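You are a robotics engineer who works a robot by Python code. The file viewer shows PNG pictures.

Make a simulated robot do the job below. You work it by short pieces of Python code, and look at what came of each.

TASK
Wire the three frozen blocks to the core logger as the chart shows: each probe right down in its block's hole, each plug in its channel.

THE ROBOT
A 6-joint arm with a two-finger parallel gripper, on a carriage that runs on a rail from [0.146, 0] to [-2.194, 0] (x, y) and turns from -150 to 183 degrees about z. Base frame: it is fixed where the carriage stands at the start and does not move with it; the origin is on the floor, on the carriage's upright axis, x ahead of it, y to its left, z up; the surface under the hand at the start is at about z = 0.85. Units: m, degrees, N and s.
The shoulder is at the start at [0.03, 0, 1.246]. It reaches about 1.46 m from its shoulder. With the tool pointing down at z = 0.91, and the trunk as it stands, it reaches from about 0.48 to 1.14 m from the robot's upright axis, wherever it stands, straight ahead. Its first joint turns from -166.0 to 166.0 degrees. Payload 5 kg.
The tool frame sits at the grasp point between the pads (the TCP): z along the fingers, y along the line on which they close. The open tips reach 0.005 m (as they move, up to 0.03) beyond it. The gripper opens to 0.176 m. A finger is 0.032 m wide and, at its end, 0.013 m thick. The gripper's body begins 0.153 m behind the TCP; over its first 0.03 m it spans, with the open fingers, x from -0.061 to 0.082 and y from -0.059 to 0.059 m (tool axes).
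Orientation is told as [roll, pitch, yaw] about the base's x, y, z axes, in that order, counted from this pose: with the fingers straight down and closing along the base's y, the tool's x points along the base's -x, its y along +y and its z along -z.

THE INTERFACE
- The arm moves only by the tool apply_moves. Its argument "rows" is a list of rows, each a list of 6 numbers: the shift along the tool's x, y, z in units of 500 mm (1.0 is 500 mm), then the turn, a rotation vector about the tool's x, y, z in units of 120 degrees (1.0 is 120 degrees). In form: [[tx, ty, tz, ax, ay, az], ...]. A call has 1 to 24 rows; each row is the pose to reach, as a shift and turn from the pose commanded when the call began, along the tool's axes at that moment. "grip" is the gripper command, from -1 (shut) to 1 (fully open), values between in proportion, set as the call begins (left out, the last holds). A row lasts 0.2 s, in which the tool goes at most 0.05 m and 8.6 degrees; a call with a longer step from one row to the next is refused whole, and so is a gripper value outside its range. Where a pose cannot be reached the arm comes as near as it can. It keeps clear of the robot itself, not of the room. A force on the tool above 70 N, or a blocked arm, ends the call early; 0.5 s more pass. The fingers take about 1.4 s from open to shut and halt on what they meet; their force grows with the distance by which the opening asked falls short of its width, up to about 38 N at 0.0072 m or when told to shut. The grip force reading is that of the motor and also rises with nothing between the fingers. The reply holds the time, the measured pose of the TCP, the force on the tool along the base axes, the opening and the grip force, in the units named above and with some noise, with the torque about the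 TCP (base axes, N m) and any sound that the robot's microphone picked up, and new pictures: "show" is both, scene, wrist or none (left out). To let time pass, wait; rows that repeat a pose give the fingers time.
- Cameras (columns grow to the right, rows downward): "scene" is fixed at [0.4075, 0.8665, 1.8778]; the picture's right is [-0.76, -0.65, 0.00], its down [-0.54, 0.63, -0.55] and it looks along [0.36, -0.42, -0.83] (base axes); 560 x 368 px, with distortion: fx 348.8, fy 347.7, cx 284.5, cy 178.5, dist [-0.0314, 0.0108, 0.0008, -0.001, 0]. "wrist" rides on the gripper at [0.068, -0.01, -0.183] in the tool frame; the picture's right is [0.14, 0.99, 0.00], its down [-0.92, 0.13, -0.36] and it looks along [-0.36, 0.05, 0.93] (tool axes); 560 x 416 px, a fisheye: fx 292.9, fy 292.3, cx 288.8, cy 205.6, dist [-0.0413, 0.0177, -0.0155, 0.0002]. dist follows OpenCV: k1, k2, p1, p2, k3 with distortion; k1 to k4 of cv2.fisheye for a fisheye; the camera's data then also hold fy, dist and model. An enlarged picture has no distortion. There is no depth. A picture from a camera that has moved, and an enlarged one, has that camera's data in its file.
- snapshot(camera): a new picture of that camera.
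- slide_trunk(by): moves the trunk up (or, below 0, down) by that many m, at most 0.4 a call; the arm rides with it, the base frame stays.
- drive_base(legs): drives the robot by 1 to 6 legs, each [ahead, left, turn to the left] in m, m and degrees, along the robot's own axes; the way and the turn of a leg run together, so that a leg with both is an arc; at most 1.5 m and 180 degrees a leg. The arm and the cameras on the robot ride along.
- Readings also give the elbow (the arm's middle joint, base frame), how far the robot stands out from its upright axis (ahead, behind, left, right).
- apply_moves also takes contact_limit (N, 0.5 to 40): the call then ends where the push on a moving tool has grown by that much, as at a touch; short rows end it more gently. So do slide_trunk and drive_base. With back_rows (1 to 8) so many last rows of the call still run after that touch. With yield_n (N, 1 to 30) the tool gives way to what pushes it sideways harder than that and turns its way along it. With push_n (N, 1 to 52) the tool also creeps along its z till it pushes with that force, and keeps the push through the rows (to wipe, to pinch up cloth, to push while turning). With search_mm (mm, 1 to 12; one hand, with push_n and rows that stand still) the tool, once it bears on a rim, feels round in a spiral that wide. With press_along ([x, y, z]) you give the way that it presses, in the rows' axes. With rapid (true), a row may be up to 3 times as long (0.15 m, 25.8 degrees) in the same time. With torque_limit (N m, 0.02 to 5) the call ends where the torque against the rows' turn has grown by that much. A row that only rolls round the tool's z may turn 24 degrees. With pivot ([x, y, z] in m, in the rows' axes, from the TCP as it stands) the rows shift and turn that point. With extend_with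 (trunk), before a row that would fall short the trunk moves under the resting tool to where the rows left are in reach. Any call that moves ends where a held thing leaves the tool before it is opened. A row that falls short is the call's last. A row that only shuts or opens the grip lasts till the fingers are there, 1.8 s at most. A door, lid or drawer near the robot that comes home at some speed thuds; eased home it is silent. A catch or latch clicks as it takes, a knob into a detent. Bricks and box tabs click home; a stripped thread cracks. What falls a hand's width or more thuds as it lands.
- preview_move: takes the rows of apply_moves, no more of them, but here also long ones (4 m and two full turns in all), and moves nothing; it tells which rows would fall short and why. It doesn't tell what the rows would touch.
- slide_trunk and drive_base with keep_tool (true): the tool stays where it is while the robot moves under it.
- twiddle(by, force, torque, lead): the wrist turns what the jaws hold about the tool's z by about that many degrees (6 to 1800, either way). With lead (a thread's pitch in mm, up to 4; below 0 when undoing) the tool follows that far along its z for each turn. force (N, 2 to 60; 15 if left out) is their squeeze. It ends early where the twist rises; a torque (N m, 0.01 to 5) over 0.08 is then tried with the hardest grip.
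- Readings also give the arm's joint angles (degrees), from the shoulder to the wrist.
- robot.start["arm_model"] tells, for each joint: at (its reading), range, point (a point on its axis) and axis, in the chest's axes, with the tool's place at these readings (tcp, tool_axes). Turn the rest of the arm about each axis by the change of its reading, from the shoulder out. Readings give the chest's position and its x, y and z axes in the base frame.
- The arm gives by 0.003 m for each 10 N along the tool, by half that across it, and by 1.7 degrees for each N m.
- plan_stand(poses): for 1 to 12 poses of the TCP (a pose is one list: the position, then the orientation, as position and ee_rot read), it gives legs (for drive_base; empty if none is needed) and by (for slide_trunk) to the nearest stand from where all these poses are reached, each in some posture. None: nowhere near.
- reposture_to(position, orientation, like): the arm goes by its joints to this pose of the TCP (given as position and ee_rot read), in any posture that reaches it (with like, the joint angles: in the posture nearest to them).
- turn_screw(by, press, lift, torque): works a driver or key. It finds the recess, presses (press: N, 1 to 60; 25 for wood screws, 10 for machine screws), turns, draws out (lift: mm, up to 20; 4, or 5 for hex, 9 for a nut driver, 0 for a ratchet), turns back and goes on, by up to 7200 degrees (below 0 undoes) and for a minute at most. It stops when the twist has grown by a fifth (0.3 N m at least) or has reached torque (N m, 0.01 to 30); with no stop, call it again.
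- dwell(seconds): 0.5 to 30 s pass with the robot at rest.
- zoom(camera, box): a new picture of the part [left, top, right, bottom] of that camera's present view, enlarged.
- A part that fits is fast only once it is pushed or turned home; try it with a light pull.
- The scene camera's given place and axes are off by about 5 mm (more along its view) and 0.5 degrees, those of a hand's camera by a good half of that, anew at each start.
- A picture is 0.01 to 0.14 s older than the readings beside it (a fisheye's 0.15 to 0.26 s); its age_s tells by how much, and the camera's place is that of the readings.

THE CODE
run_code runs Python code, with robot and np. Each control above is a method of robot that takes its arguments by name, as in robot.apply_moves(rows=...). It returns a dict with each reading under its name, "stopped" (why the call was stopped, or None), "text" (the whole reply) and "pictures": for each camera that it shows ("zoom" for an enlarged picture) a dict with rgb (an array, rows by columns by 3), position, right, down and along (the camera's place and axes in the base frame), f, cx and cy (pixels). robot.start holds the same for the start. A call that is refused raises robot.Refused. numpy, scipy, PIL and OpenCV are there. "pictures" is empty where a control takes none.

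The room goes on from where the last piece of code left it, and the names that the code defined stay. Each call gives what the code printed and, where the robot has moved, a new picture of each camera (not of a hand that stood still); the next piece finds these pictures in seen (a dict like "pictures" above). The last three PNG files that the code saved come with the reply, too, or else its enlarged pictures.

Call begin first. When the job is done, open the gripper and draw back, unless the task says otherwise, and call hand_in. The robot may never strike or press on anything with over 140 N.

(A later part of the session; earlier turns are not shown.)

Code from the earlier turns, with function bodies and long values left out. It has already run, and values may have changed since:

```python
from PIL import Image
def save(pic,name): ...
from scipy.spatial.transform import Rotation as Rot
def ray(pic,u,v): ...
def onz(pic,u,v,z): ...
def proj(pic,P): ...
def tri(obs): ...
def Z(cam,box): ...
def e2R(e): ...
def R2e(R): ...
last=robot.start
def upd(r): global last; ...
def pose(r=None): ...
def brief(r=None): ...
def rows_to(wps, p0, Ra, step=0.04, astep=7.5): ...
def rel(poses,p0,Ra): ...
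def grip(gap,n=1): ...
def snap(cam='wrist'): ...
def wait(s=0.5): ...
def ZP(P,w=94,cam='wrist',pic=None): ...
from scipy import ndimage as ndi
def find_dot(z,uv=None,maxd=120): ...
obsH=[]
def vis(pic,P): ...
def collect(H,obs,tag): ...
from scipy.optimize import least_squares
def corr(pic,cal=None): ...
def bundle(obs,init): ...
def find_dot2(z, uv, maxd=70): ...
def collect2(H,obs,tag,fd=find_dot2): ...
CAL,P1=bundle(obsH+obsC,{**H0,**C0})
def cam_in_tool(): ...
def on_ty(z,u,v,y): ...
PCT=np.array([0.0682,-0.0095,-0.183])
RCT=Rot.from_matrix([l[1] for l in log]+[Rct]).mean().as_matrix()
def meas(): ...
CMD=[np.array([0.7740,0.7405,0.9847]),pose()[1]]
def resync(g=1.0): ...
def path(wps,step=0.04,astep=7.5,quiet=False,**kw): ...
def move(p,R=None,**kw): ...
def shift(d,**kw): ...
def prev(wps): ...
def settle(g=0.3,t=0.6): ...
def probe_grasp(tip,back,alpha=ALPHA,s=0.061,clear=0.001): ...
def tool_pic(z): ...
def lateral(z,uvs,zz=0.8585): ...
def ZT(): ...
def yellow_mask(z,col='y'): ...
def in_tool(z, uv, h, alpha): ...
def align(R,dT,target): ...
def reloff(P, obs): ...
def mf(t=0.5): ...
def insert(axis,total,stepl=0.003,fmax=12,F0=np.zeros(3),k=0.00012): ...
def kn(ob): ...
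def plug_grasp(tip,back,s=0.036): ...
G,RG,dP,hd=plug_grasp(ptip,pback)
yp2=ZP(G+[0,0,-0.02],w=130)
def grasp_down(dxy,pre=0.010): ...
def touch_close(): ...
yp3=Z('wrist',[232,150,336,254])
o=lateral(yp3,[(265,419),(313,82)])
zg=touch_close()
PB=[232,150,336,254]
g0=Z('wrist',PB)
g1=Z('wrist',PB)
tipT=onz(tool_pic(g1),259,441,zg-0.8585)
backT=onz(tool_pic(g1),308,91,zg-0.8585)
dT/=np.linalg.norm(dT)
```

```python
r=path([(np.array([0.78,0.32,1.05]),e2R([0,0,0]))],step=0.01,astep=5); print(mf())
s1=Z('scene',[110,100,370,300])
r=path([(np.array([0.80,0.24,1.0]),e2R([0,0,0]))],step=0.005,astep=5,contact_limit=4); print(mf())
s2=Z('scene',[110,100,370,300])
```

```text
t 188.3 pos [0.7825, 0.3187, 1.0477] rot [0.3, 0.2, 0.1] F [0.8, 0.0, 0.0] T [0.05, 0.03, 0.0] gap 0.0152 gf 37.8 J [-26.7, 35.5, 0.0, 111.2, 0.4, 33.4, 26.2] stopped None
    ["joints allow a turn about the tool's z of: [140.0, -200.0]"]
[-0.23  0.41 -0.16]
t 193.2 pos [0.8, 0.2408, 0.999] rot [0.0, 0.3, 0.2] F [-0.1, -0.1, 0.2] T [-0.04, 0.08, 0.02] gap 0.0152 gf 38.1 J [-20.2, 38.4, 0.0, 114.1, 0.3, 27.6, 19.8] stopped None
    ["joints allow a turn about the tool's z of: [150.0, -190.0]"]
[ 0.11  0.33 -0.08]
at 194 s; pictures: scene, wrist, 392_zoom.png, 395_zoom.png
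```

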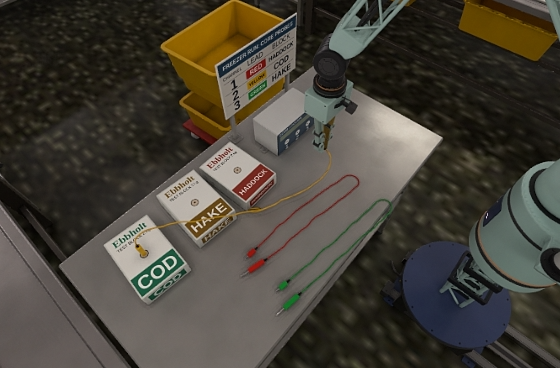

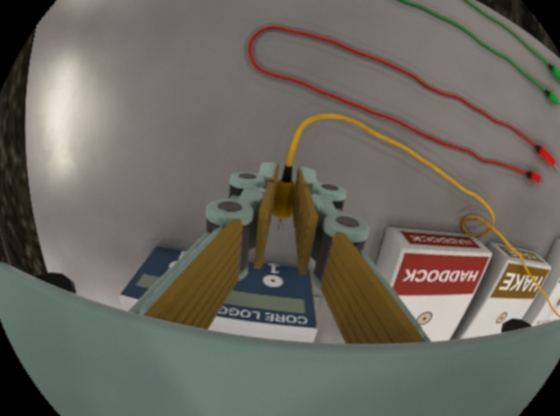

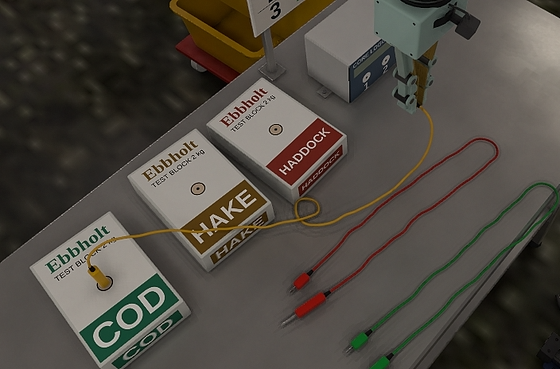

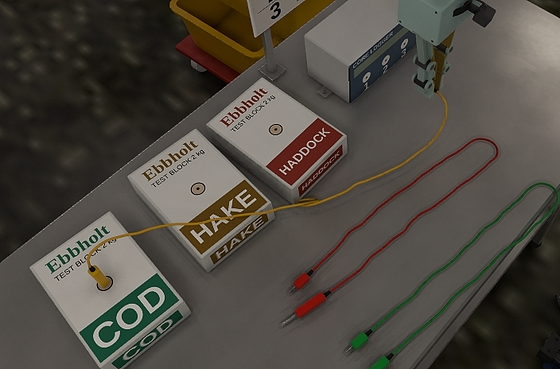

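```python
sock={'c1':np.array([0.9468,0.2442,0.8906]),'c2':np.array([0.9468,0.1843,0.8906]),'c3':np.array([0.9468,0.1244,0.8908])}
RI=align(e2R([0,0,0]),dT,np.array([1.,0,0])); print(R2e(RI))
hole=sock['c2']
r=path([(hole+[-0.06,0,0.05]-RI@tipT,RI),(hole+[-0.03,0,0.0]-RI@tipT,RI)],step=0.005,astep=5,contact_limit=4); print(mf()); settle(0.6)
s2=Z('scene',[110,100,370,300]); s1=ZP(hole+[-0.02,0,0],w=60,cam='scene'); g2=Z('wrist',[226,170,330,274])
```

```text
[ 0.      0.     -0.5011]
t 200.7 pos [0.8822, 0.1852, 0.9082] rot [0.0, 0.2, -0.4] F [0.7, -0.5, -0.2] T [0.02, 0.02, 0.03] gap 0.0147 gf 37.5 J [-14.1, 48.1, 0.0, 106.3, 0.3, 25.7, 14.2] stopped None
    ["joints allow a turn about the tool's z of: [160.0, -180.0]"]
[-0.24  0.4  -0.31]
settle err mm [ 1.1  0.1 -1.9] deg [0.03 0.33 0.23]
at 202 s; pictures: scene, wrist, 403_zoom.png, 405_zoom.png, 406_zoom.png
```

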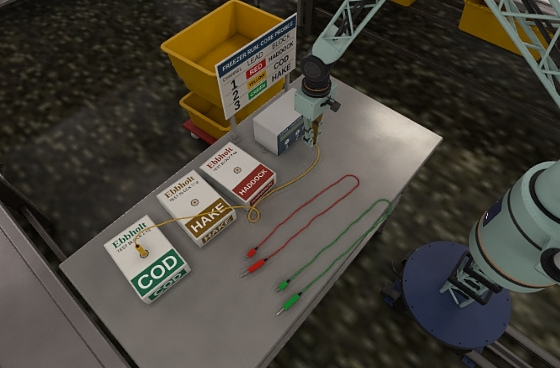

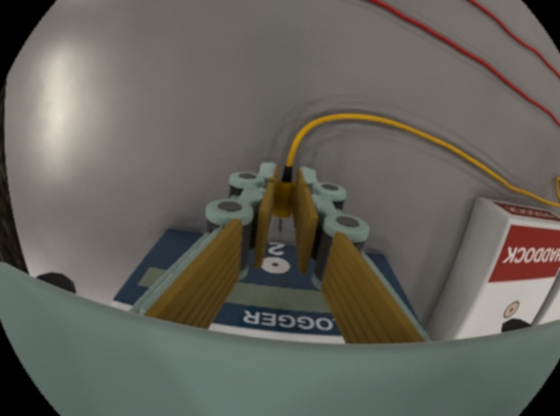

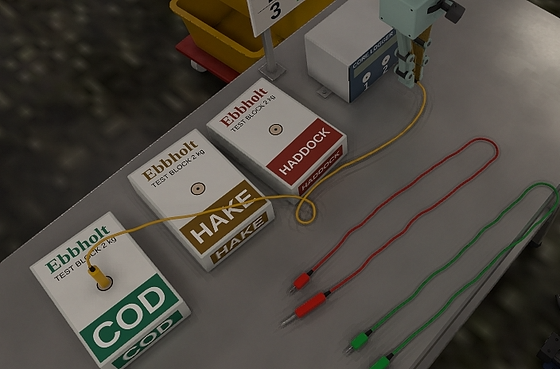

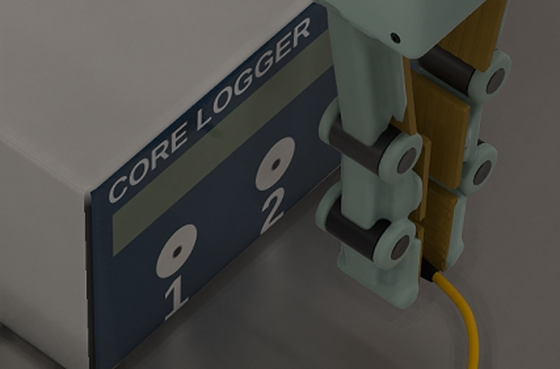

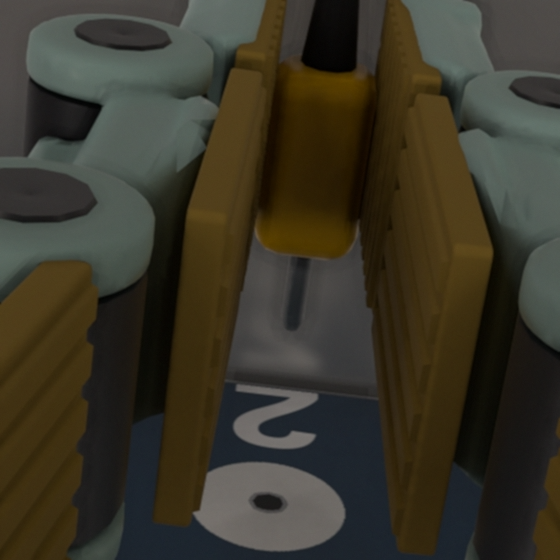

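```python
print(proj(tool_pic(g2),tipT))
def sock_off(z,tipuv,huv,x=0.9468):
    q=corr(z); o,d=ray(q,*huv); Hs=o+d*(x-o[0])/d[0]
    Rc=np.stack([z['right'],z['down'],z['along']],1); R=Rc@RCT.T; p=z['position']-R@PCT
    T=p+R@onz(tool_pic(z),*tipuv,tipT[2])
    print('socket',Hs,'tip',T,'tip-socket mm',(T-Hs)*1e3); return T-Hs,Hs,T
D,Hs,T=sock_off(g2,(291,329),(268,502))
move(hole+[-0.004,0,0]-RI@tipT,RI,step=0.004,contact_limit=3); settle(0.3)
g2=Z('wrist',[232,180,326,274])
```

```text
[292.1554 330.0405]
socket [0.9468 0.1844 0.8899] tip [0.9175 0.1842 0.8889] tip-socket mm [-29.3283  -0.2375  -1.0509]
t 203.7 pos [0.9073, 0.1851, 0.9104] rot [0.0, 0.2, -0.4] F [-0.8, -0.9, 0.5] T [-0.03, -0.05, 0.04] gap 0.0147 gf 37.9 J [-13.7, 49.2, 0.0, 102.7, 0.3, 28.2, 13.7] stopped None
    ["joints allow a turn about the tool's z of: [160.0, -180.0]"]
settle err mm [ 1.7  0.1 -0.3] deg [-0.03  0.19  0.2 ]
at 204 s; pictures: scene, wrist, 412_zoom.png
```

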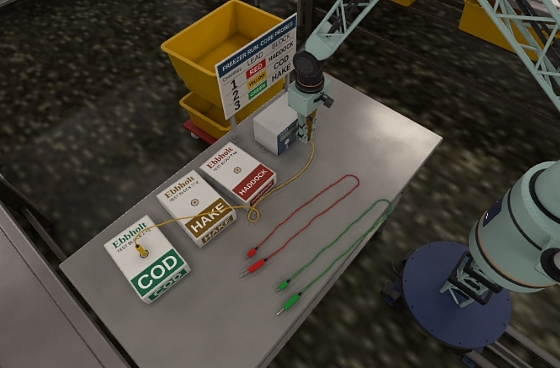

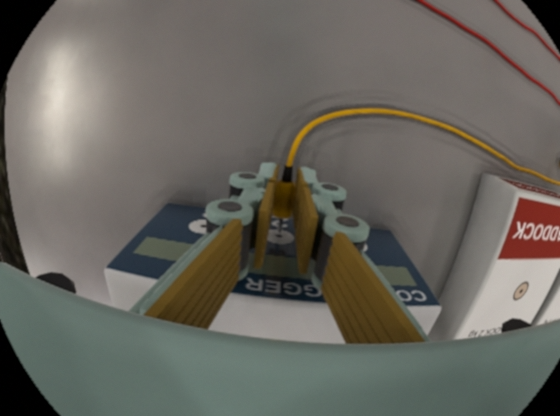

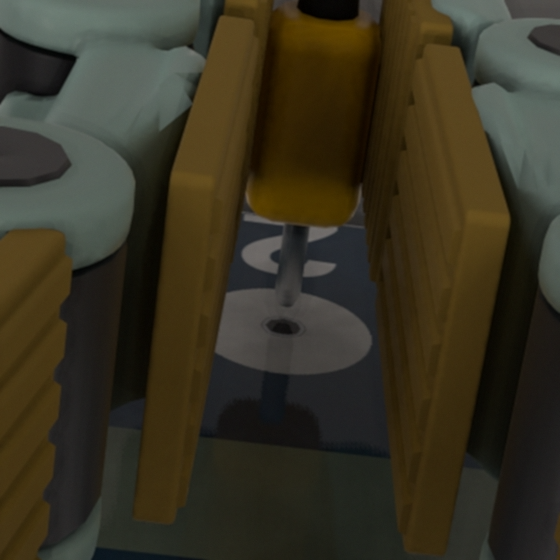

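```python
D,Hs,T=sock_off(g2,(286,305),(283,327))
dz=0.8904-T[2]
shift([0,-D[1],0.5*dz-0.5*D[2]],quiet=True); F0=mf(); print(F0)
r=shift([0.006,0,0],step=0.0007,contact_limit=3); print(mf())
g3=Z('wrist',[232,180,326,274])
```

```text
socket [0.9468 0.184  0.8939] tip [0.9454 0.1842 0.8902] tip-socket mm [-1.4151  0.1483 -3.7176]
[ 0.03  0.27 -0.02]
t 207.8 pos [0.9103, 0.1859, 0.9121] rot [0.0, 0.2, -0.4] F [0.8, -0.2, 0.2] T [0.02, 0.05, -0.02] gap 0.0147 gf 37.6 J [-13.6, 49.2, 0.0, 102.2, 0.2, 28.8, 13.7] stopped stopped in row 9: the force on the tool changed by as much as was asked; the commanded pose now lies on the row's line, as far along as the tool got
    ["joints allow a turn about the tool's z of: [160.0, -180.0]", "stopped in row 9: the force on the tool changed by as much as was asked; the commanded pose now lies on the row's line, as far along as the tool got"]
[-0.54  0.43  0.76]
at 208 s; pictures: scene, wrist, 419_zoom.png
```

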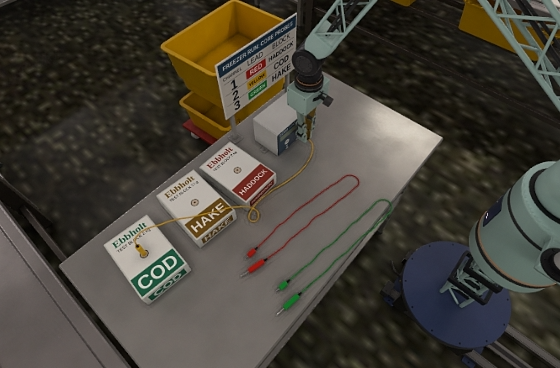

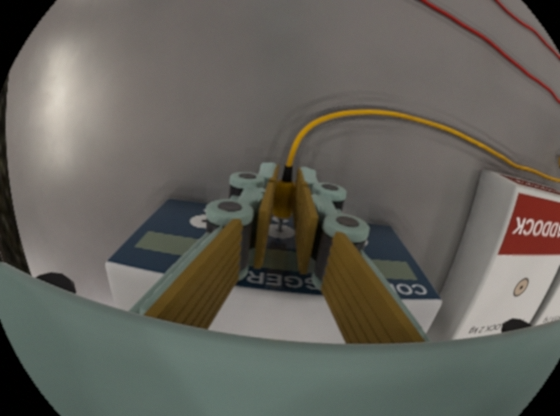

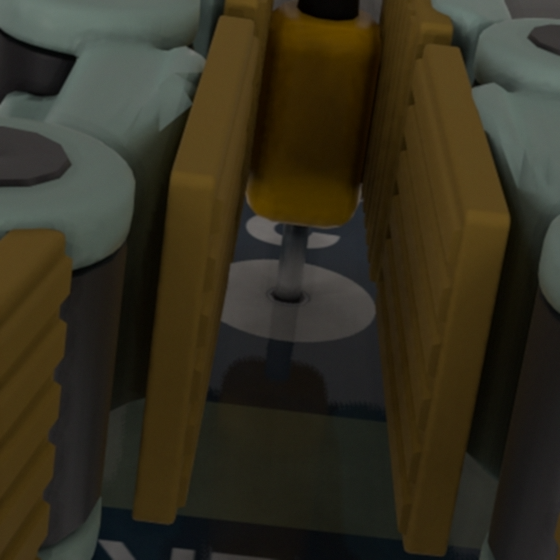

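```python
insert([1,0,0],0.009,stepl=0.0015,fmax=12,F0=np.array([0,0.3,-0.1]))
g3=Z('wrist',[232,170,326,264])
```

```text
0.0015 cmd [0.9122 0.1845 0.9131] meas [0.913, 0.1851, 0.914] F [-2.51  0.23  2.48] T [0.0, -0.07, 0.02] gap 0.0147 []
0.003 cmd [0.9137 0.1845 0.9134] meas [0.9152, 0.1842, 0.9135] F [-3.18  0.71  2.4 ] T [0.02, 0.0, 0.03] gap 0.0147 []
0.0045 cmd [0.9152 0.1846 0.9136] meas [0.9158, 0.1849, 0.9137] F [-2.63 -1.2   0.05] T [-0.01, 0.07, -0.06] gap 0.0147 []
0.006 cmd [0.9167 0.1844 0.9136] meas [0.9176, 0.1862, 0.9146] F [-3.39  0.33  0.05] T [0.06, 0.08, 0.01] gap 0.0147 []
0.0075 cmd [0.9182 0.1845 0.9137] meas [0.9181, 0.1862, 0.9147] F [-4.08 -0.22  0.48] T [0.01, 0.12, -0.04] gap 0.0147 []
0.009 cmd [0.9197 0.1844 0.9137] meas [0.9183, 0.1856, 0.9141] F [-6.76  0.02  0.33] T [0.01, 0.13, 0.0] gap 0.0147 []
at 216 s; pictures: scene, wrist, 434_zoom.png
```

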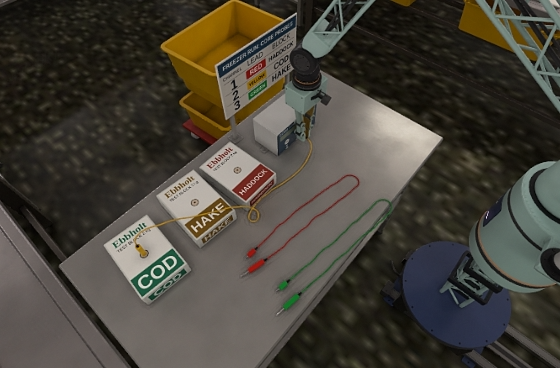

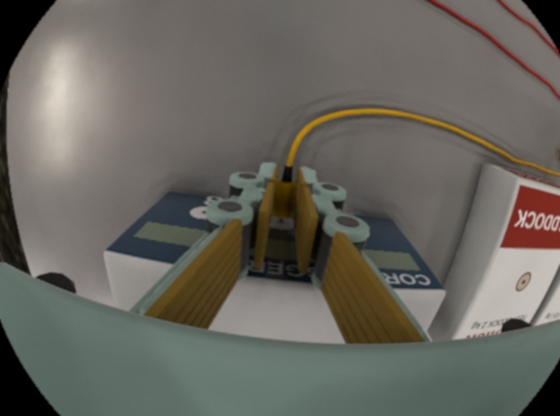

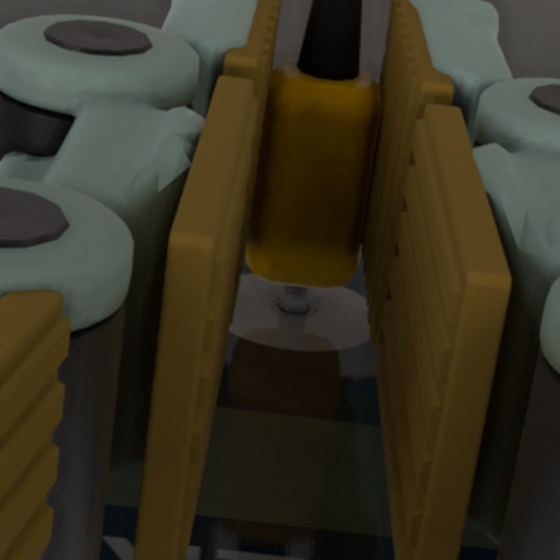

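```python
insert([1,0,0],0.012,stepl=0.0015,fmax=17,F0=np.array([0,0.3,-0.1]))
g3=Z('wrist',[232,170,326,264]); s1=ZP(hole+[-0.02,0,0],w=60,cam='scene')
```

```text
0.0015 cmd [0.9212 0.1845 0.9137] meas [0.9187, 0.1856, 0.9141] F [-8.38 -0.04  0.71] T [0.02, 0.14, -0.04] gap 0.0147 []
0.003 cmd [0.9227 0.1845 0.9138] meas [0.9206, 0.1854, 0.9136] F [-11.51   0.26   1.66] T [0.02, 0.21, 0.0] gap 0.0147 []
0.0045 cmd [0.9242 0.1845 0.914 ] meas [0.9214, 0.1855, 0.9135] F [-8.34 -0.56  0.91] T [0.02, 0.16, -0.02] gap 0.0147 []
0.006 cmd [0.9257 0.1845 0.9141] meas [0.9229, 0.1858, 0.9131] F [-8.83  0.98 -0.61] T [0.03, 0.24, 0.0] gap 0.0147 ['heard: snap']
0.0075 cmd [0.9272 0.1846 0.9141] meas [0.9236, 0.1852, 0.9139] F [-11.63   1.13   1.83] T [0.04, 0.18, 0.02] gap 0.0147 []
0.009 cmd [0.9287 0.1847 0.9143] meas [0.9237, 0.1854, 0.9139] F [-14.     0.32  -0.06] T [0.03, 0.22, 0.08] gap 0.0147 []
0.0105 cmd [0.9302 0.1848 0.9143] meas [0.9237, 0.1855, 0.9139] F [-17.87   0.09   3.03] T [0.01, 0.23, 0.07] gap 0.0147 []
at 225 s; pictures: scene, wrist, 451_zoom.png, 453_zoom.png
```

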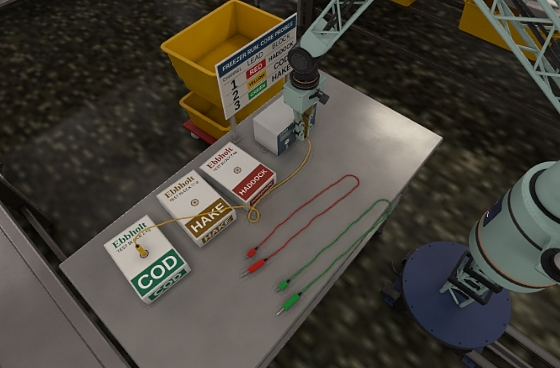

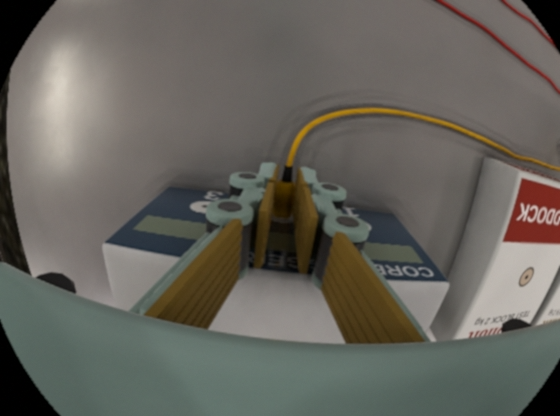

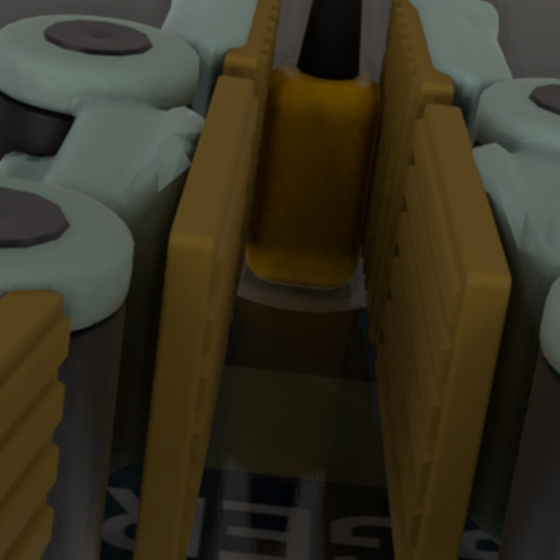

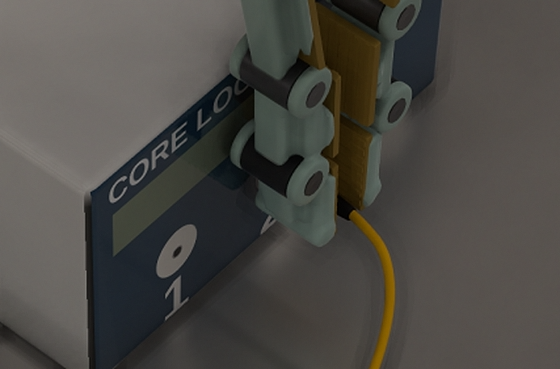

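```python
shift([-0.0065,0,-0.0003],step=0.002,quiet=True); print(mf())
grip(0.032); wait(0.5)
shift([-0.004,0,0.04],step=0.008); shift([-0.04,0,0.03],step=0.02,quiet=True); settle(0.7)
g3=ZP(hole+[-0.015,0,0],w=110); s1=ZP(hole+[-0.02,0,0],w=60,cam='scene')
wps=[(np.array([0.76,0.35,1.08]),e2R([0,0,-30])),(np.array([0.72,0.62,0.98]),e2R([0,0,-90]))]
r=prev(wps); grip(0.10); path(wps); settle(0.6)
r1=ZP([0.72,0.645,0.858],w=140)
```

```text
[-3.21 -1.61 -0.12]
t 229.6 pos [0.9192, 0.1854, 0.9546] rot [-0.1, 0.0, -0.6] F [-0.4, -0.2, -0.5] T [-0.01, -0.02, 0.01] gap 0.032 gf 0.1 J [-13.5, 46.7, 0.0, 100.9, 0.0, 32.5, 14.3] stopped None
    ["joints allow a turn about the tool's z of: [160.0, -180.0]"]
settle err mm [ 0.9  1.3 -0.8] deg [-0.04 -0.16 -0.38]
every row is in reach
t 235.7 pos [0.7192, 0.6203, 0.9794] rot [0.1, -0.3, -90.1] F [0.0, 0.0, 0.1] T [0.04, -0.07, 0.04] gap 0.1003 gf 0.1 J [-47.6, 47.9, 0.0, 92.9, -0.5, 39.4, 137.9] stopped None
    ["joints allow a turn about the tool's z of: [30.0, -310.0]"]
settle err mm [-0.6 -0.4 -0.3] deg [ 0.42 -0.09  0.24]
at 236 s; pictures: scene, wrist, 465_zoom.png, 467_zoom.png, 475_zoom.png
```

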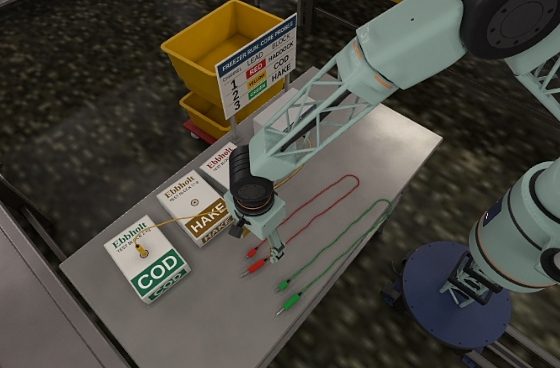

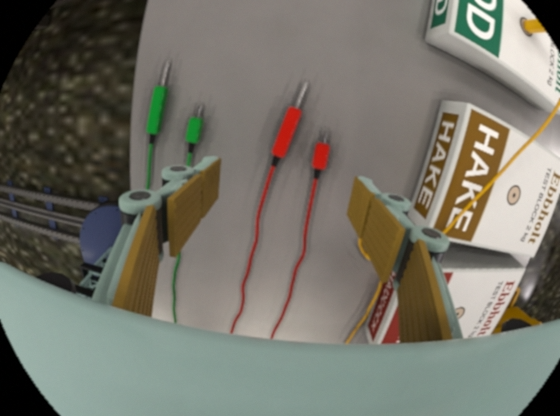

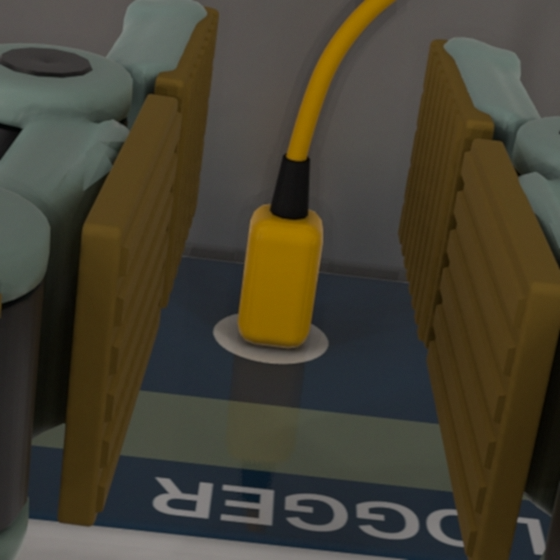

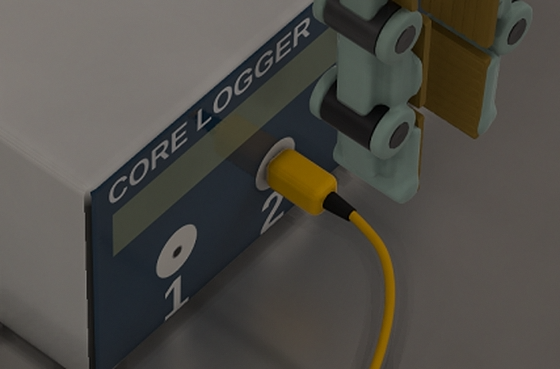

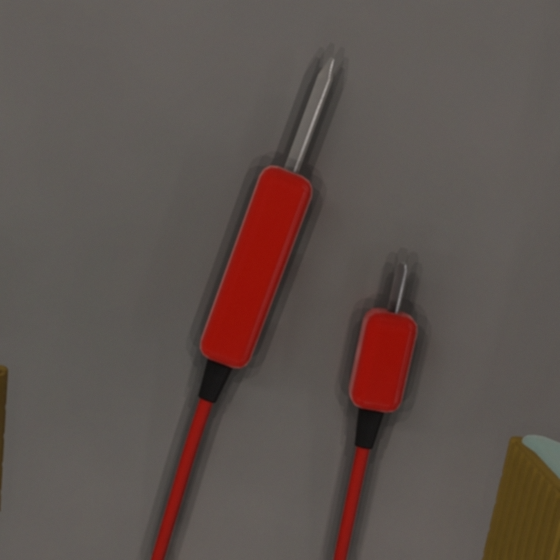

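```python
q=corr(r1)
rtip=onz(q,334,57,0.8585); rback=onz(q,207,400,0.8585); print(rtip,rback,np.linalg.norm(rtip-rback))
G,RG,dR=probe_grasp(rtip,rback,alpha=27,s=0.066,clear=0.0); print(G,R2e(RG),dR)
n=np.array([dR[1],-dR[0],0])
for uv in [(404,262),(366,315),(350,402),(365,446)]:
    P=onz(q,*uv,0.8585); print(P,'lat',(P-rtip)@n,'along',(P-rtip)@dR)
r=prev([(G+[0,0,0.05],RG),(G,RG)])
if 'every row' in r['text']:
    grip(0.025); path([(G+[0,0,0.06],RG),(G+[0,0,0.022],RG)],step=0.02,astep=5); settle(0.5)
    r2=ZP(rtip-0.045*dR,w=150)
```

```text
[0.7275 0.7045 0.8585] [0.7068 0.6102 0.8585] 0.09658599692344828
[0.7138 0.6421 0.8811] [   0.       27.     -102.3823] [0.2144 0.9767 0.    ]
[0.7555 0.6565 0.8585] lat 0.03762813770533076 along -0.040840680380337474
[0.7478 0.6408 0.8585] lat 0.03345115855551519 along -0.057913886712983864
[0.7477 0.6156 0.8585] lat 0.03880965693359951 along -0.08248472957597137
[0.7544 0.6033 0.8585] lat 0.04798069418227915 along -0.09306553257313098
every row is in reach
t 239.8 pos [0.7138, 0.6428, 0.902] rot [0.0, 26.9, -102.6] F [0.0, 0.3, 0.0] T [0.01, -0.04, -0.03] gap 0.0252 gf 0.1 J [-42.9, 50.2, 0.0, 110.4, 102.0, 15.3, 45.9] stopped None
    ["joints allow a turn about the tool's z of: [130.0, -220.0]"]
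settle err mm [-0.2  0.3 -0.5] deg [-0.    0.08 -0.13]
at 240 s; pictures: scene, wrist, 484_zoom.png
```

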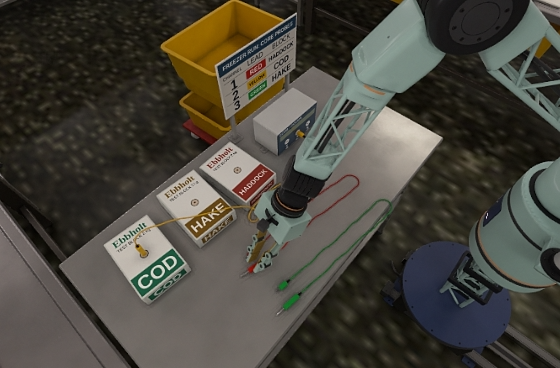

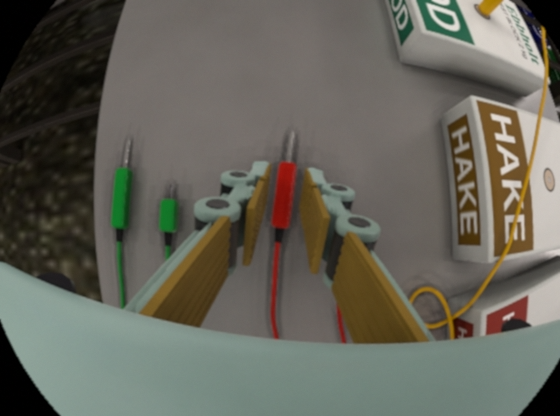

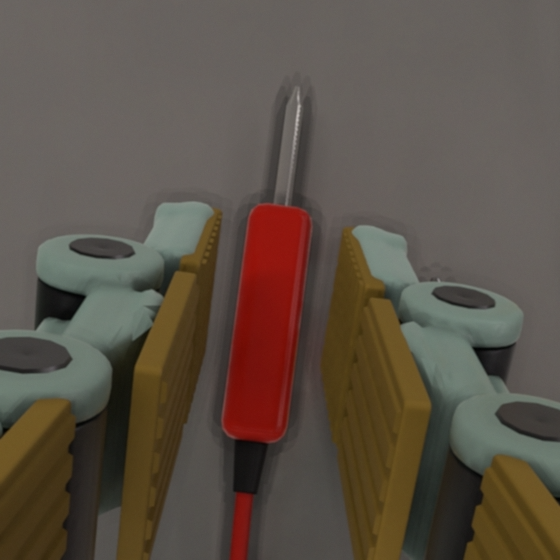

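```python
o=lateral(r2,[(298,85),(245,491)])
shift(CMD[1][:,1]*(o[:,1].mean()+0.0006)+[0,0,-0.012],quiet=True,step=0.01)
zg=touch_close(); print(zg)
t0=ZT()
if zg<0.8842:
    shift([0,0,0.008],step=0.001); 
    if last['finger_gap']>0.012: shift([0,0,0.06],step=0.006); wait(1)
t1=ZT()
Image.fromarray(np.hstack([t0['rgb'],t1['rgb']])).save('a.png')
```

```text
[array([0.0376, 0.    , 0.0693]), array([-0.0477, -0.0001,  0.0258])]
t 243.6 pos [0.7144, 0.6407, 0.8826] rot [0.0, 26.9, -102.4] F [-0.1, -0.7, 0.9] T [-0.03, -0.03, 0.04] gap 0.0252 gf 0.0 J [-42.8, 51.8, 0.0, 110.2, 106.9, 15.6, 40.8] stopped stopped in row 9: the force on the tool changed by as much as was asked; the commanded pose now lies on the row's line, as far along as the tool got
    ["joints allow a turn about the tool's z of: [130.0, -210.0]", "stopped in row 9: the force on the tool changed by as much as was asked; the commanded pose now lies on the row's line, as far along as the tool got"]
t 245.8 pos [0.7144, 0.6408, 0.8826] rot [0.0, 26.9, -102.4] F [0.0, -0.3, 0.1] T [-0.01, 0.0, 0.01] gap 0.0147 gf 37.9 J [-42.8, 51.8, 0.0, 110.2, 106.9, 15.6, 40.8] stopped None
    ['mean force: [-0.01, 0.24, 0.04]']
0.8826355965912958
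t 248.0 pos [0.7145, 0.6413, 0.8909] rot [0.1, 26.9, -102.4] F [0.4, -0.1, 0.9] T [0.0, 0.02, -0.01] gap 0.0147 gf 37.2 J [-42.9, 51.1, 0.0, 110.3, 104.9, 15.4, 42.9] stopped None
    ["joints allow a turn about the tool's z of: [130.0, -210.0]"]
t 250.5 pos [0.7136, 0.6414, 0.9512] rot [0.0, 26.9, -102.4] F [0.0, 0.1, 0.2] T [-0.01, 0.0, 0.0] gap 0.0147 gf 37.8 J [-42.9, 46.2, 0.0, 110.7, 88.6, 14.9, 59.8] stopped None
    ["joints allow a turn about the tool's z of: [110.0, -230.0]"]
at 251 s; pictures: scene, wrist, a.png
```

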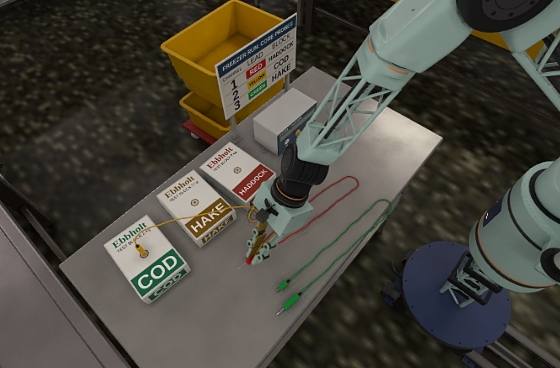

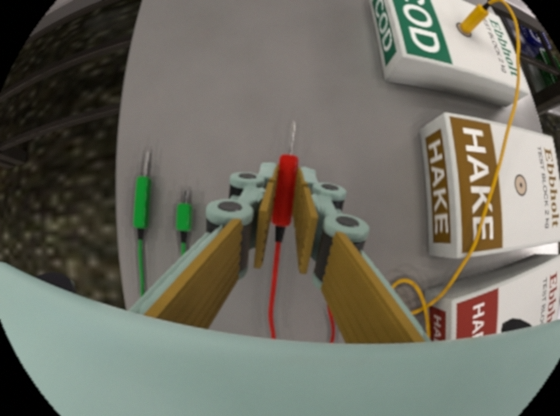

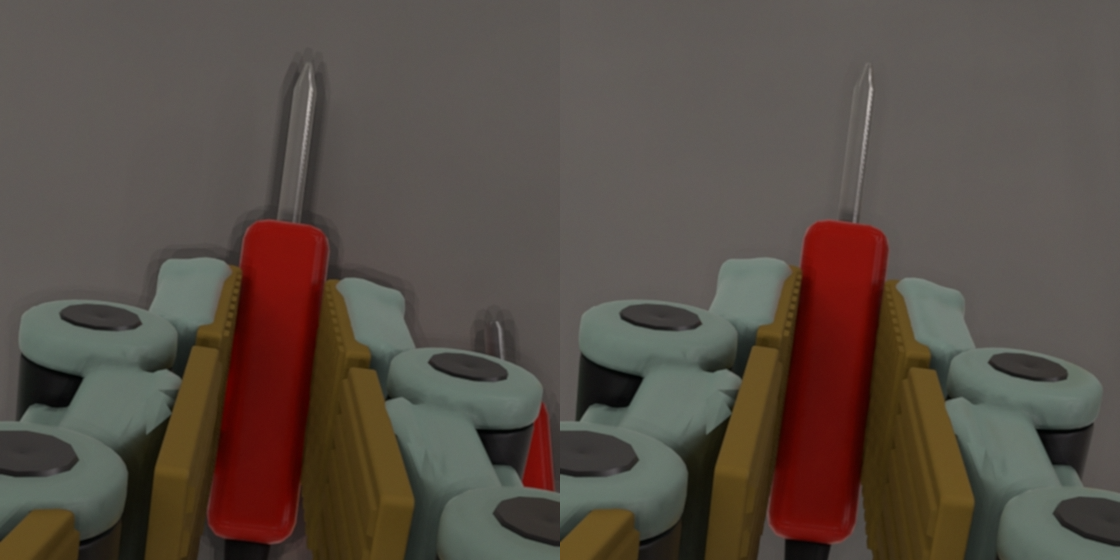

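```python
AM=robot.start['arm_model']
def fk(J):
    R=np.eye(3); t=np.zeros(3)
    for i in range(7):
        a=np.array(AM['axis'][i]); 
        if np.linalg.norm(a)<0.5: continue
        Ri=Rot.from_rotvec(a/np.linalg.norm(a)*np.radians(J[i]-AM['at'][i])).as_matrix(); pt=np.array(AM['point'][i])
        t=t+R@(pt-Ri@pt); R=R@Ri
    return np.array(last['chest position'])+R@np.array(AM['tcp'])+t, R@np.array(AM['tool_axes']).T
def jpath(wps,every=4):
    J=np.array(last['joint angles'],float); idx=[0,1,3,4,5,6]; P=rows_to(wps,CMD[0],CMD[1],0.02,4); Js=[]
    for p,R in P:
        def res(x):
            K=J.copy(); K[idx]=x; q,Q=fk(K); return np.r_[(q-p)*3,Rot.from_matrix(Q.T@R).as_rotvec()]
        s=least_squares(res,J[idx]); J[idx]=s.x; Js.append(J.copy())
    Js=np.array(Js); print('min',Js.min(0).round(),'max',Js.max(0).round(),'maxstep',np.abs(np.diff(Js,axis=0)).max().round(1),'end',Js[-1].round())
    return Js
print(fk(last['joint angles'])[0],last['position'])
tipT=in_tool(t1,(309,63),zg-0.8585,27); dT=np.array([np.cos(np.radians(27)),0,np.sin(np.radians(27))]); print(tipT, in_tool(t1,(247,556),zg-0.8585,27))
hole=np.array([0.9815,0.4625,0.911])
for yw in (0,-15,-30):
    RI=e2R([0,-63,yw]); hov=hole+[0,0,0.04]-RI@tipT
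    wps=[(np.array([0.74,0.62,1.02]),e2R([0,10,-95])),(np.array([0.80,0.56,1.05]),e2R([0,-12,-70])),(np.array([0.88,0.50,1.05]),e2R([0,-38,-40+yw/2])),(hov,RI),(hov-[0,0,0.07],RI)]
    jpath(wps)
```

```text
[0.7124 0.641  0.95  ] [0.7136, 0.6414, 0.9513]
[ 0.0471 -0.0007  0.0511] [-0.0296 -0.0004  0.012 ]
min [ -48.   44.    0.   85. -134.   15.   84.] max [-42.  58.   0. 115.  63.  57. 173.] maxstep 20.8 end [ -42.   58.    0.  113. -134.   57.  173.]
min [ -48.   44.    0.   84. -110.   15.   84.] max [-43.  60.   0. 108.  63.  57. 163.] maxstep 20.8 end [ -46.   60.    0.  104. -110.   56.  163.]
min [-49.  44.   0.  82. -88.  15.  84.] max [-43.  63.   0. 108.  63.  63. 152.] maxstep 20.8 end [-48.  63.   0.  93. -88.  61. 152.]
at 251 s; pictures: none, as the robot has not moved
```

```python
yw=-15
RI=e2R([0,-63,yw]); hov=hole+[0,0,0.04]-RI@tipT
wps=[(np.array([0.74,0.62,1.02]),e2R([0,10,-95])),(np.array([0.80,0.56,1.05]),e2R([0,-12,-70])),(np.array([0.88,0.50,1.05]),e2R([0,-38,-40+yw/2])),(hov,RI)]
for w_ in wps:
    r=path([w_],step=0.02,astep=4)
    if r['stopped']: break
settle(0.6)
t3=ZT(); s2=Z('scene',[110,100,370,300])
```

```text
t 253.1 pos [0.74, 0.6211, 1.0209] rot [0.4, 10.0, -95.0] F [-0.1, 0.1, -0.6] T [0.01, -0.03, 0.01] gap 0.0147 gf 38.1 J [-43.9, 43.6, 0.0, 97.4, 12.0, 31.8, 129.1] stopped None
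    ["joints allow a turn about the tool's z of: [40.0, -300.0]"]
t 255.5 pos [0.7987, 0.5626, 1.0485] rot [0.0, -12.1, -70.1] F [-1.1, 0.2, -1.0] T [0.0, 0.02, -0.01] gap 0.0147 gf 36.9 J [-45.0, 47.1, 0.0, 84.7, -13.5, 54.1, 123.6] stopped None
    ["joints allow a turn about the tool's z of: [40.0, -290.0]"]
t 257.9 pos [0.8804, 0.5011, 1.0508] rot [-0.1, -38.3, -47.8] F [0.2, -0.5, 0.6] T [-0.01, -0.02, 0.02] gap 0.0151 gf 37.2 J [-47.8, 50.4, 0.0, 86.7, -46.8, 57.7, 126.6] stopped None
    ["joints allow a turn about the tool's z of: [40.0, -300.0]"]
t 260.6 pos [0.9586, 0.471, 1.0179] rot [-0.1, -63.4, -14.8] F [0.1, 0.2, 0.6] T [-0.01, -0.03, 0.0] gap 0.0151 gf 37.7 J [-46.4, 53.8, 0.0, 106.0, -107.5, 55.3, 158.4] stopped None
    ["joints allow a turn about the tool's z of: [10.0, -330.0]"]
settle err mm [-0.7  0.6  2.3] deg [-0.08 -0.15 -0.11]
at 261 s; pictures: scene, wrist, 507_zoom.png, 508_zoom.png
```

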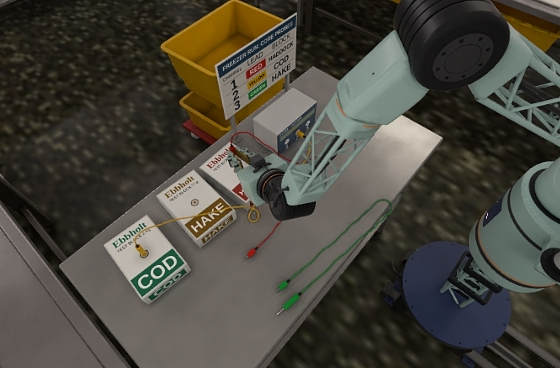

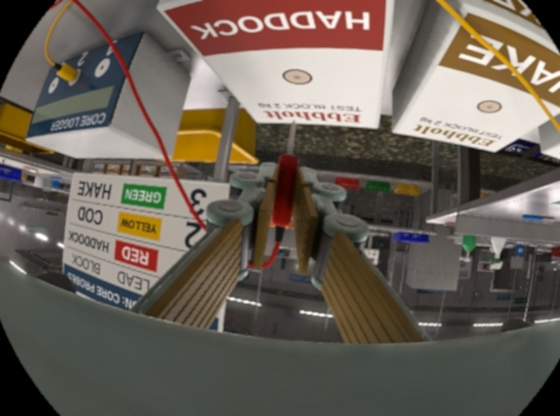

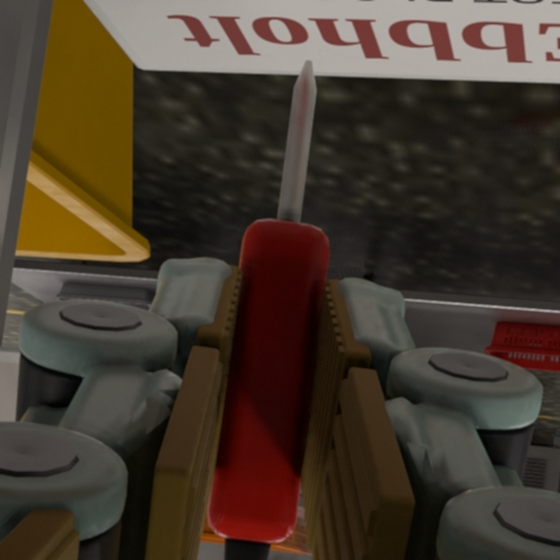

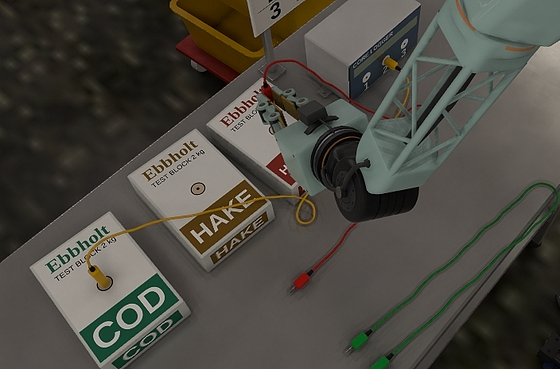

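```python
move(hole+[0,0,0.004]-RI@tipT,RI,step=0.008); settle(0.3,t=1.0)
t3=Z('wrist',[246,70,340,164]); s1=ZP(hole+[0,0,0.003],w=50,cam='scene')
print(proj(corr(t3),hole),proj(tool_pic(t3),tipT),proj(tool_pic(t3),tipT+0.004*dT))
```

```text
t 262.7 pos [0.9585, 0.4702, 0.9817] rot [-0.1, -63.4, -15.0] F [-0.3, 0.0, 0.5] T [-0.02, 0.03, 0.03] gap 0.0147 gf 37.8 J [-46.3, 56.8, 0.0, 105.2, -108.9, 56.0, 160.9] stopped None
    ["joints allow a turn about the tool's z of: [10.0, -330.0]"]
settle err mm [ 0.7 -0.3  1.3] deg [-0.15 -0.25 -0.26]
[299.2338 284.967 ] [284.9683 323.5985] [288.297  297.7762]
at 264 s; pictures: scene, wrist, 514_zoom.png, 516_zoom.png
```

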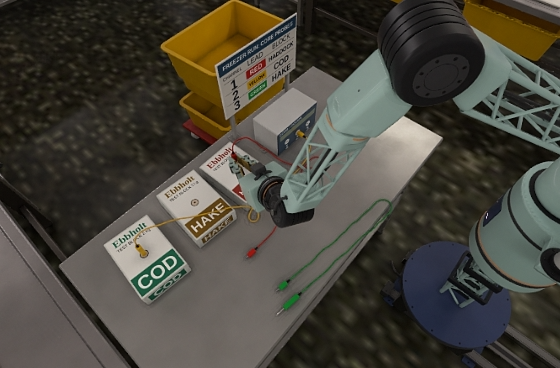

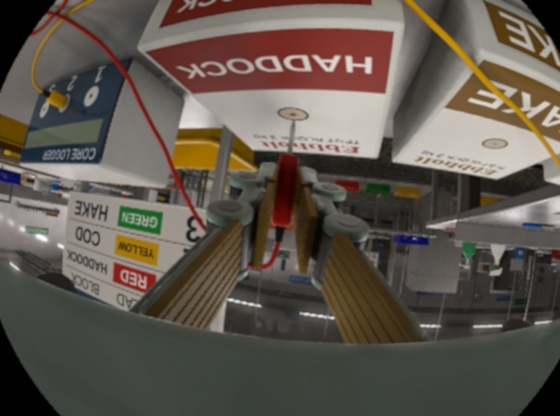

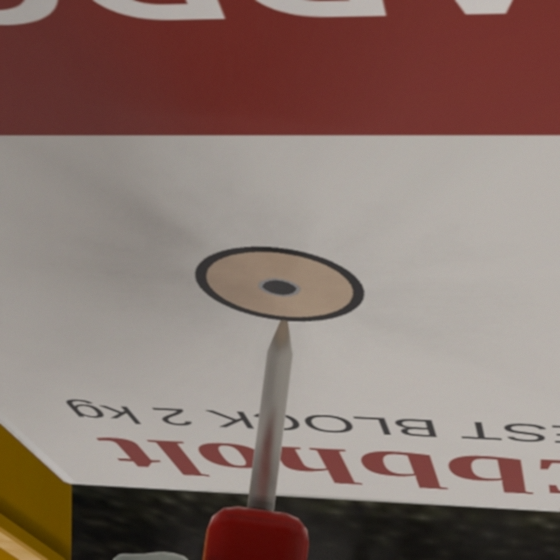

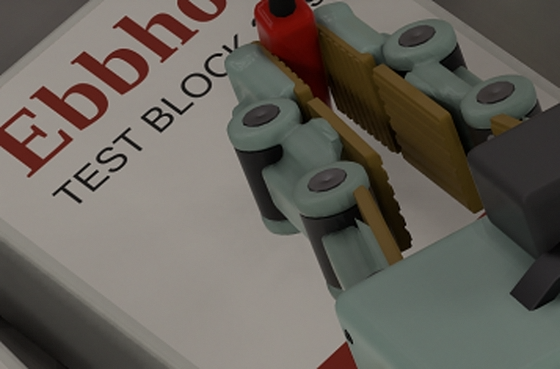

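```python
def ring_pts(z,uv):
    g=ndi.gaussian_filter(z['rgb'].astype(float).mean(2),0.6); pts=[]
    for a_ in np.radians(np.arange(0,360,4)):
        d=np.array([np.cos(a_),np.sin(a_)]); s=np.arange(0,110,0.25)
        v=ndi.map_coordinates(g,[uv[1]+s*d[1],uv[0]+s*d[0]],order=1,mode='nearest')
        # skip the centre dot, find the dark ring
        i0=np.argmax(v>v[0]+0.7*(np.percentile(v,60)-v[0]))+28
        w=v[i0:]; k=np.argmin(w)
        if w[k]>0.55*np.median(v) or k<20 or k>len(w)-30: continue
        hi=np.median(w[k+20:k+44]) if len(w)>k+44 else w[-1]; th=(hi+w[k])/2
        j=k+np.argmax(w[k:]>th)
        if j==k: continue
        ss=s[i0+j-1]+0.25*(th-w[j-1])/(w[j]-w[j-1]); pts.append(np.array(uv)+ss*d)
    return np.array(pts)
def ring_fit(z,uv,zplane):
    q=corr(z); pts=ring_pts(z,uv); P=np.array([onz(q,*p,zplane) for p in pts])
    s=least_squares(lambda x:np.linalg.norm(P[:,:2]-x[:2],axis=1)-x[2],[*onz(q,*uv,zplane)[:2],0.0125],loss='soft_l1',f_scale=0.0001,x_scale=1e-3)
    return s.x,np.median(np.abs(s.fun)),len(pts)
rr=[]
for n_,z_,uv,t in obsH:
    try: x,e,k=ring_fit(z_,uv,P1[n_][2]); rr.append(x[2]); 
    except Exception as ex: print(ex)
print(np.array(rr)*1e3); print(ring_fit(t3,(279.5,287),0.911))
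shift(-0.0014*CMD[1][:,1]+[0,0,-0.003],step=0.002); wait(1)
t4=Z('wrist',[246,70,340,164])
```

```text
[12.4412 12.4437 12.3875 12.4903 12.415  12.4241 12.4384 12.4316 12.4809 12.4311 12.4501 12.427  12.5172 12.5244]
(array([0.982 , 0.4594, 0.0125]), np.float64(2.195853382295533e-05), 61)
t 264.5 pos [0.958, 0.4666, 0.9777] rot [-0.2, -63.3, -15.0] F [0.2, 0.4, -0.4] T [0.02, -0.03, 0.01] gap 0.0147 gf 37.6 J [-46.3, 57.0, 0.0, 105.3, -109.1, 56.1, 161.2] stopped None
    ["joints allow a turn about the tool's z of: [10.0, -330.0]"]
at 265 s; pictures: scene, wrist, 520_zoom.png
```

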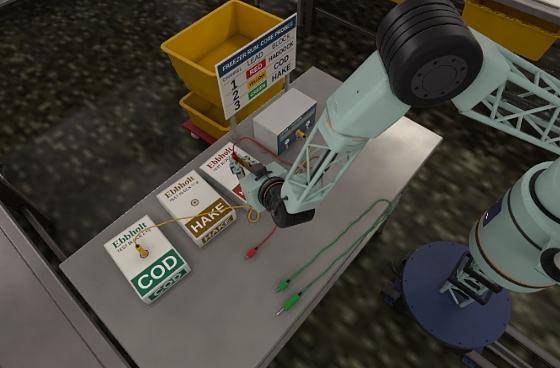

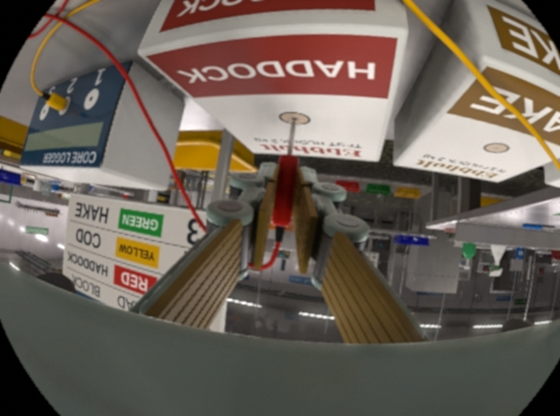

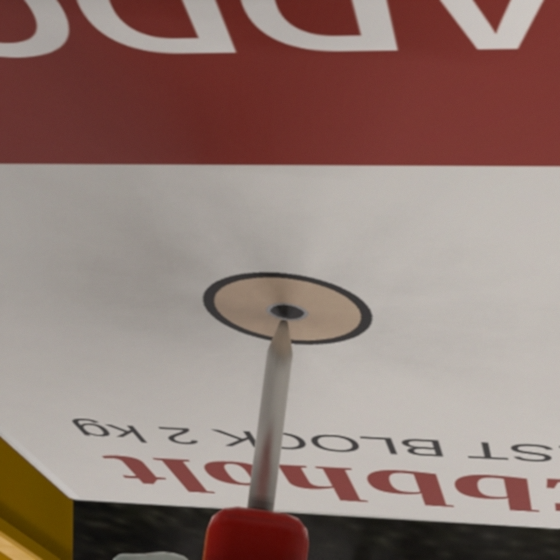

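```python
def hole_off(z,uv,tipT,r0=0.01245):
    x,e,k=ring_fit(z,uv,0.911); c=corr(z)['position']; Hs=c+(np.r_[x[:2],0.911]-c)*r0/x[2]
    Rc=np.stack([z['right'],z['down'],z['along']],1); R=Rc@RCT.T; p=z['position']-R@PCT
    T=p+R@tipT; print('r',x[2]*1e3,'hole',Hs,'tip-hole mm',(T-Hs)*1e3); return T-Hs
tip2=in_tool(t4,(284,320),zg-0.8585,27)
hole_off(t3,(279.5,287),tip2); D=hole_off(t4,(287,312),tip2)
if np.linalg.norm(D[:2])<0.002:
    shift([-D[0]*0.7,-D[1]*0.7,0],quiet=True); F0=mf(); print(F0); z0=CMD[0][2]-D[2]; print(z0)
    r=shift([0,0,-0.008],step=0.001,contact_limit=4); print(mf())
    t5=Z('wrist',[246,70,340,164])
```

```text
r 12.501805069971342 hole [0.9811 0.4596 0.9114] tip-hole mm [1.7465 1.0416 4.5037]
r 12.476649736929309 hole [0.9803 0.4601 0.9112] tip-hole mm [ 0.7168 -0.3874  1.2663]
[ 0.11  0.42 -0.01]
0.976273953777852
t 269.1 pos [0.9564, 0.4693, 0.972] rot [-0.3, -63.2, -14.8] F [-1.1, 1.0, 0.3] T [-0.05, 0.07, -0.06] gap 0.0147 gf 37.3 J [-46.4, 57.5, 0.0, 105.2, -109.2, 56.1, 161.5] stopped stopped in row 9: the force on the tool changed by as much as was asked; the commanded pose now lies on the row's line, as far along as the tool got
    ["joints allow a turn about the tool's z of: [10.0, -330.0]", "stopped in row 9: the force on the tool changed by as much as was asked; the commanded pose now lies on the row's line, as far along as the tool got"]
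[-1.61 -0.89  0.02]
at 270 s; pictures: scene, wrist, 527_zoom.png
```

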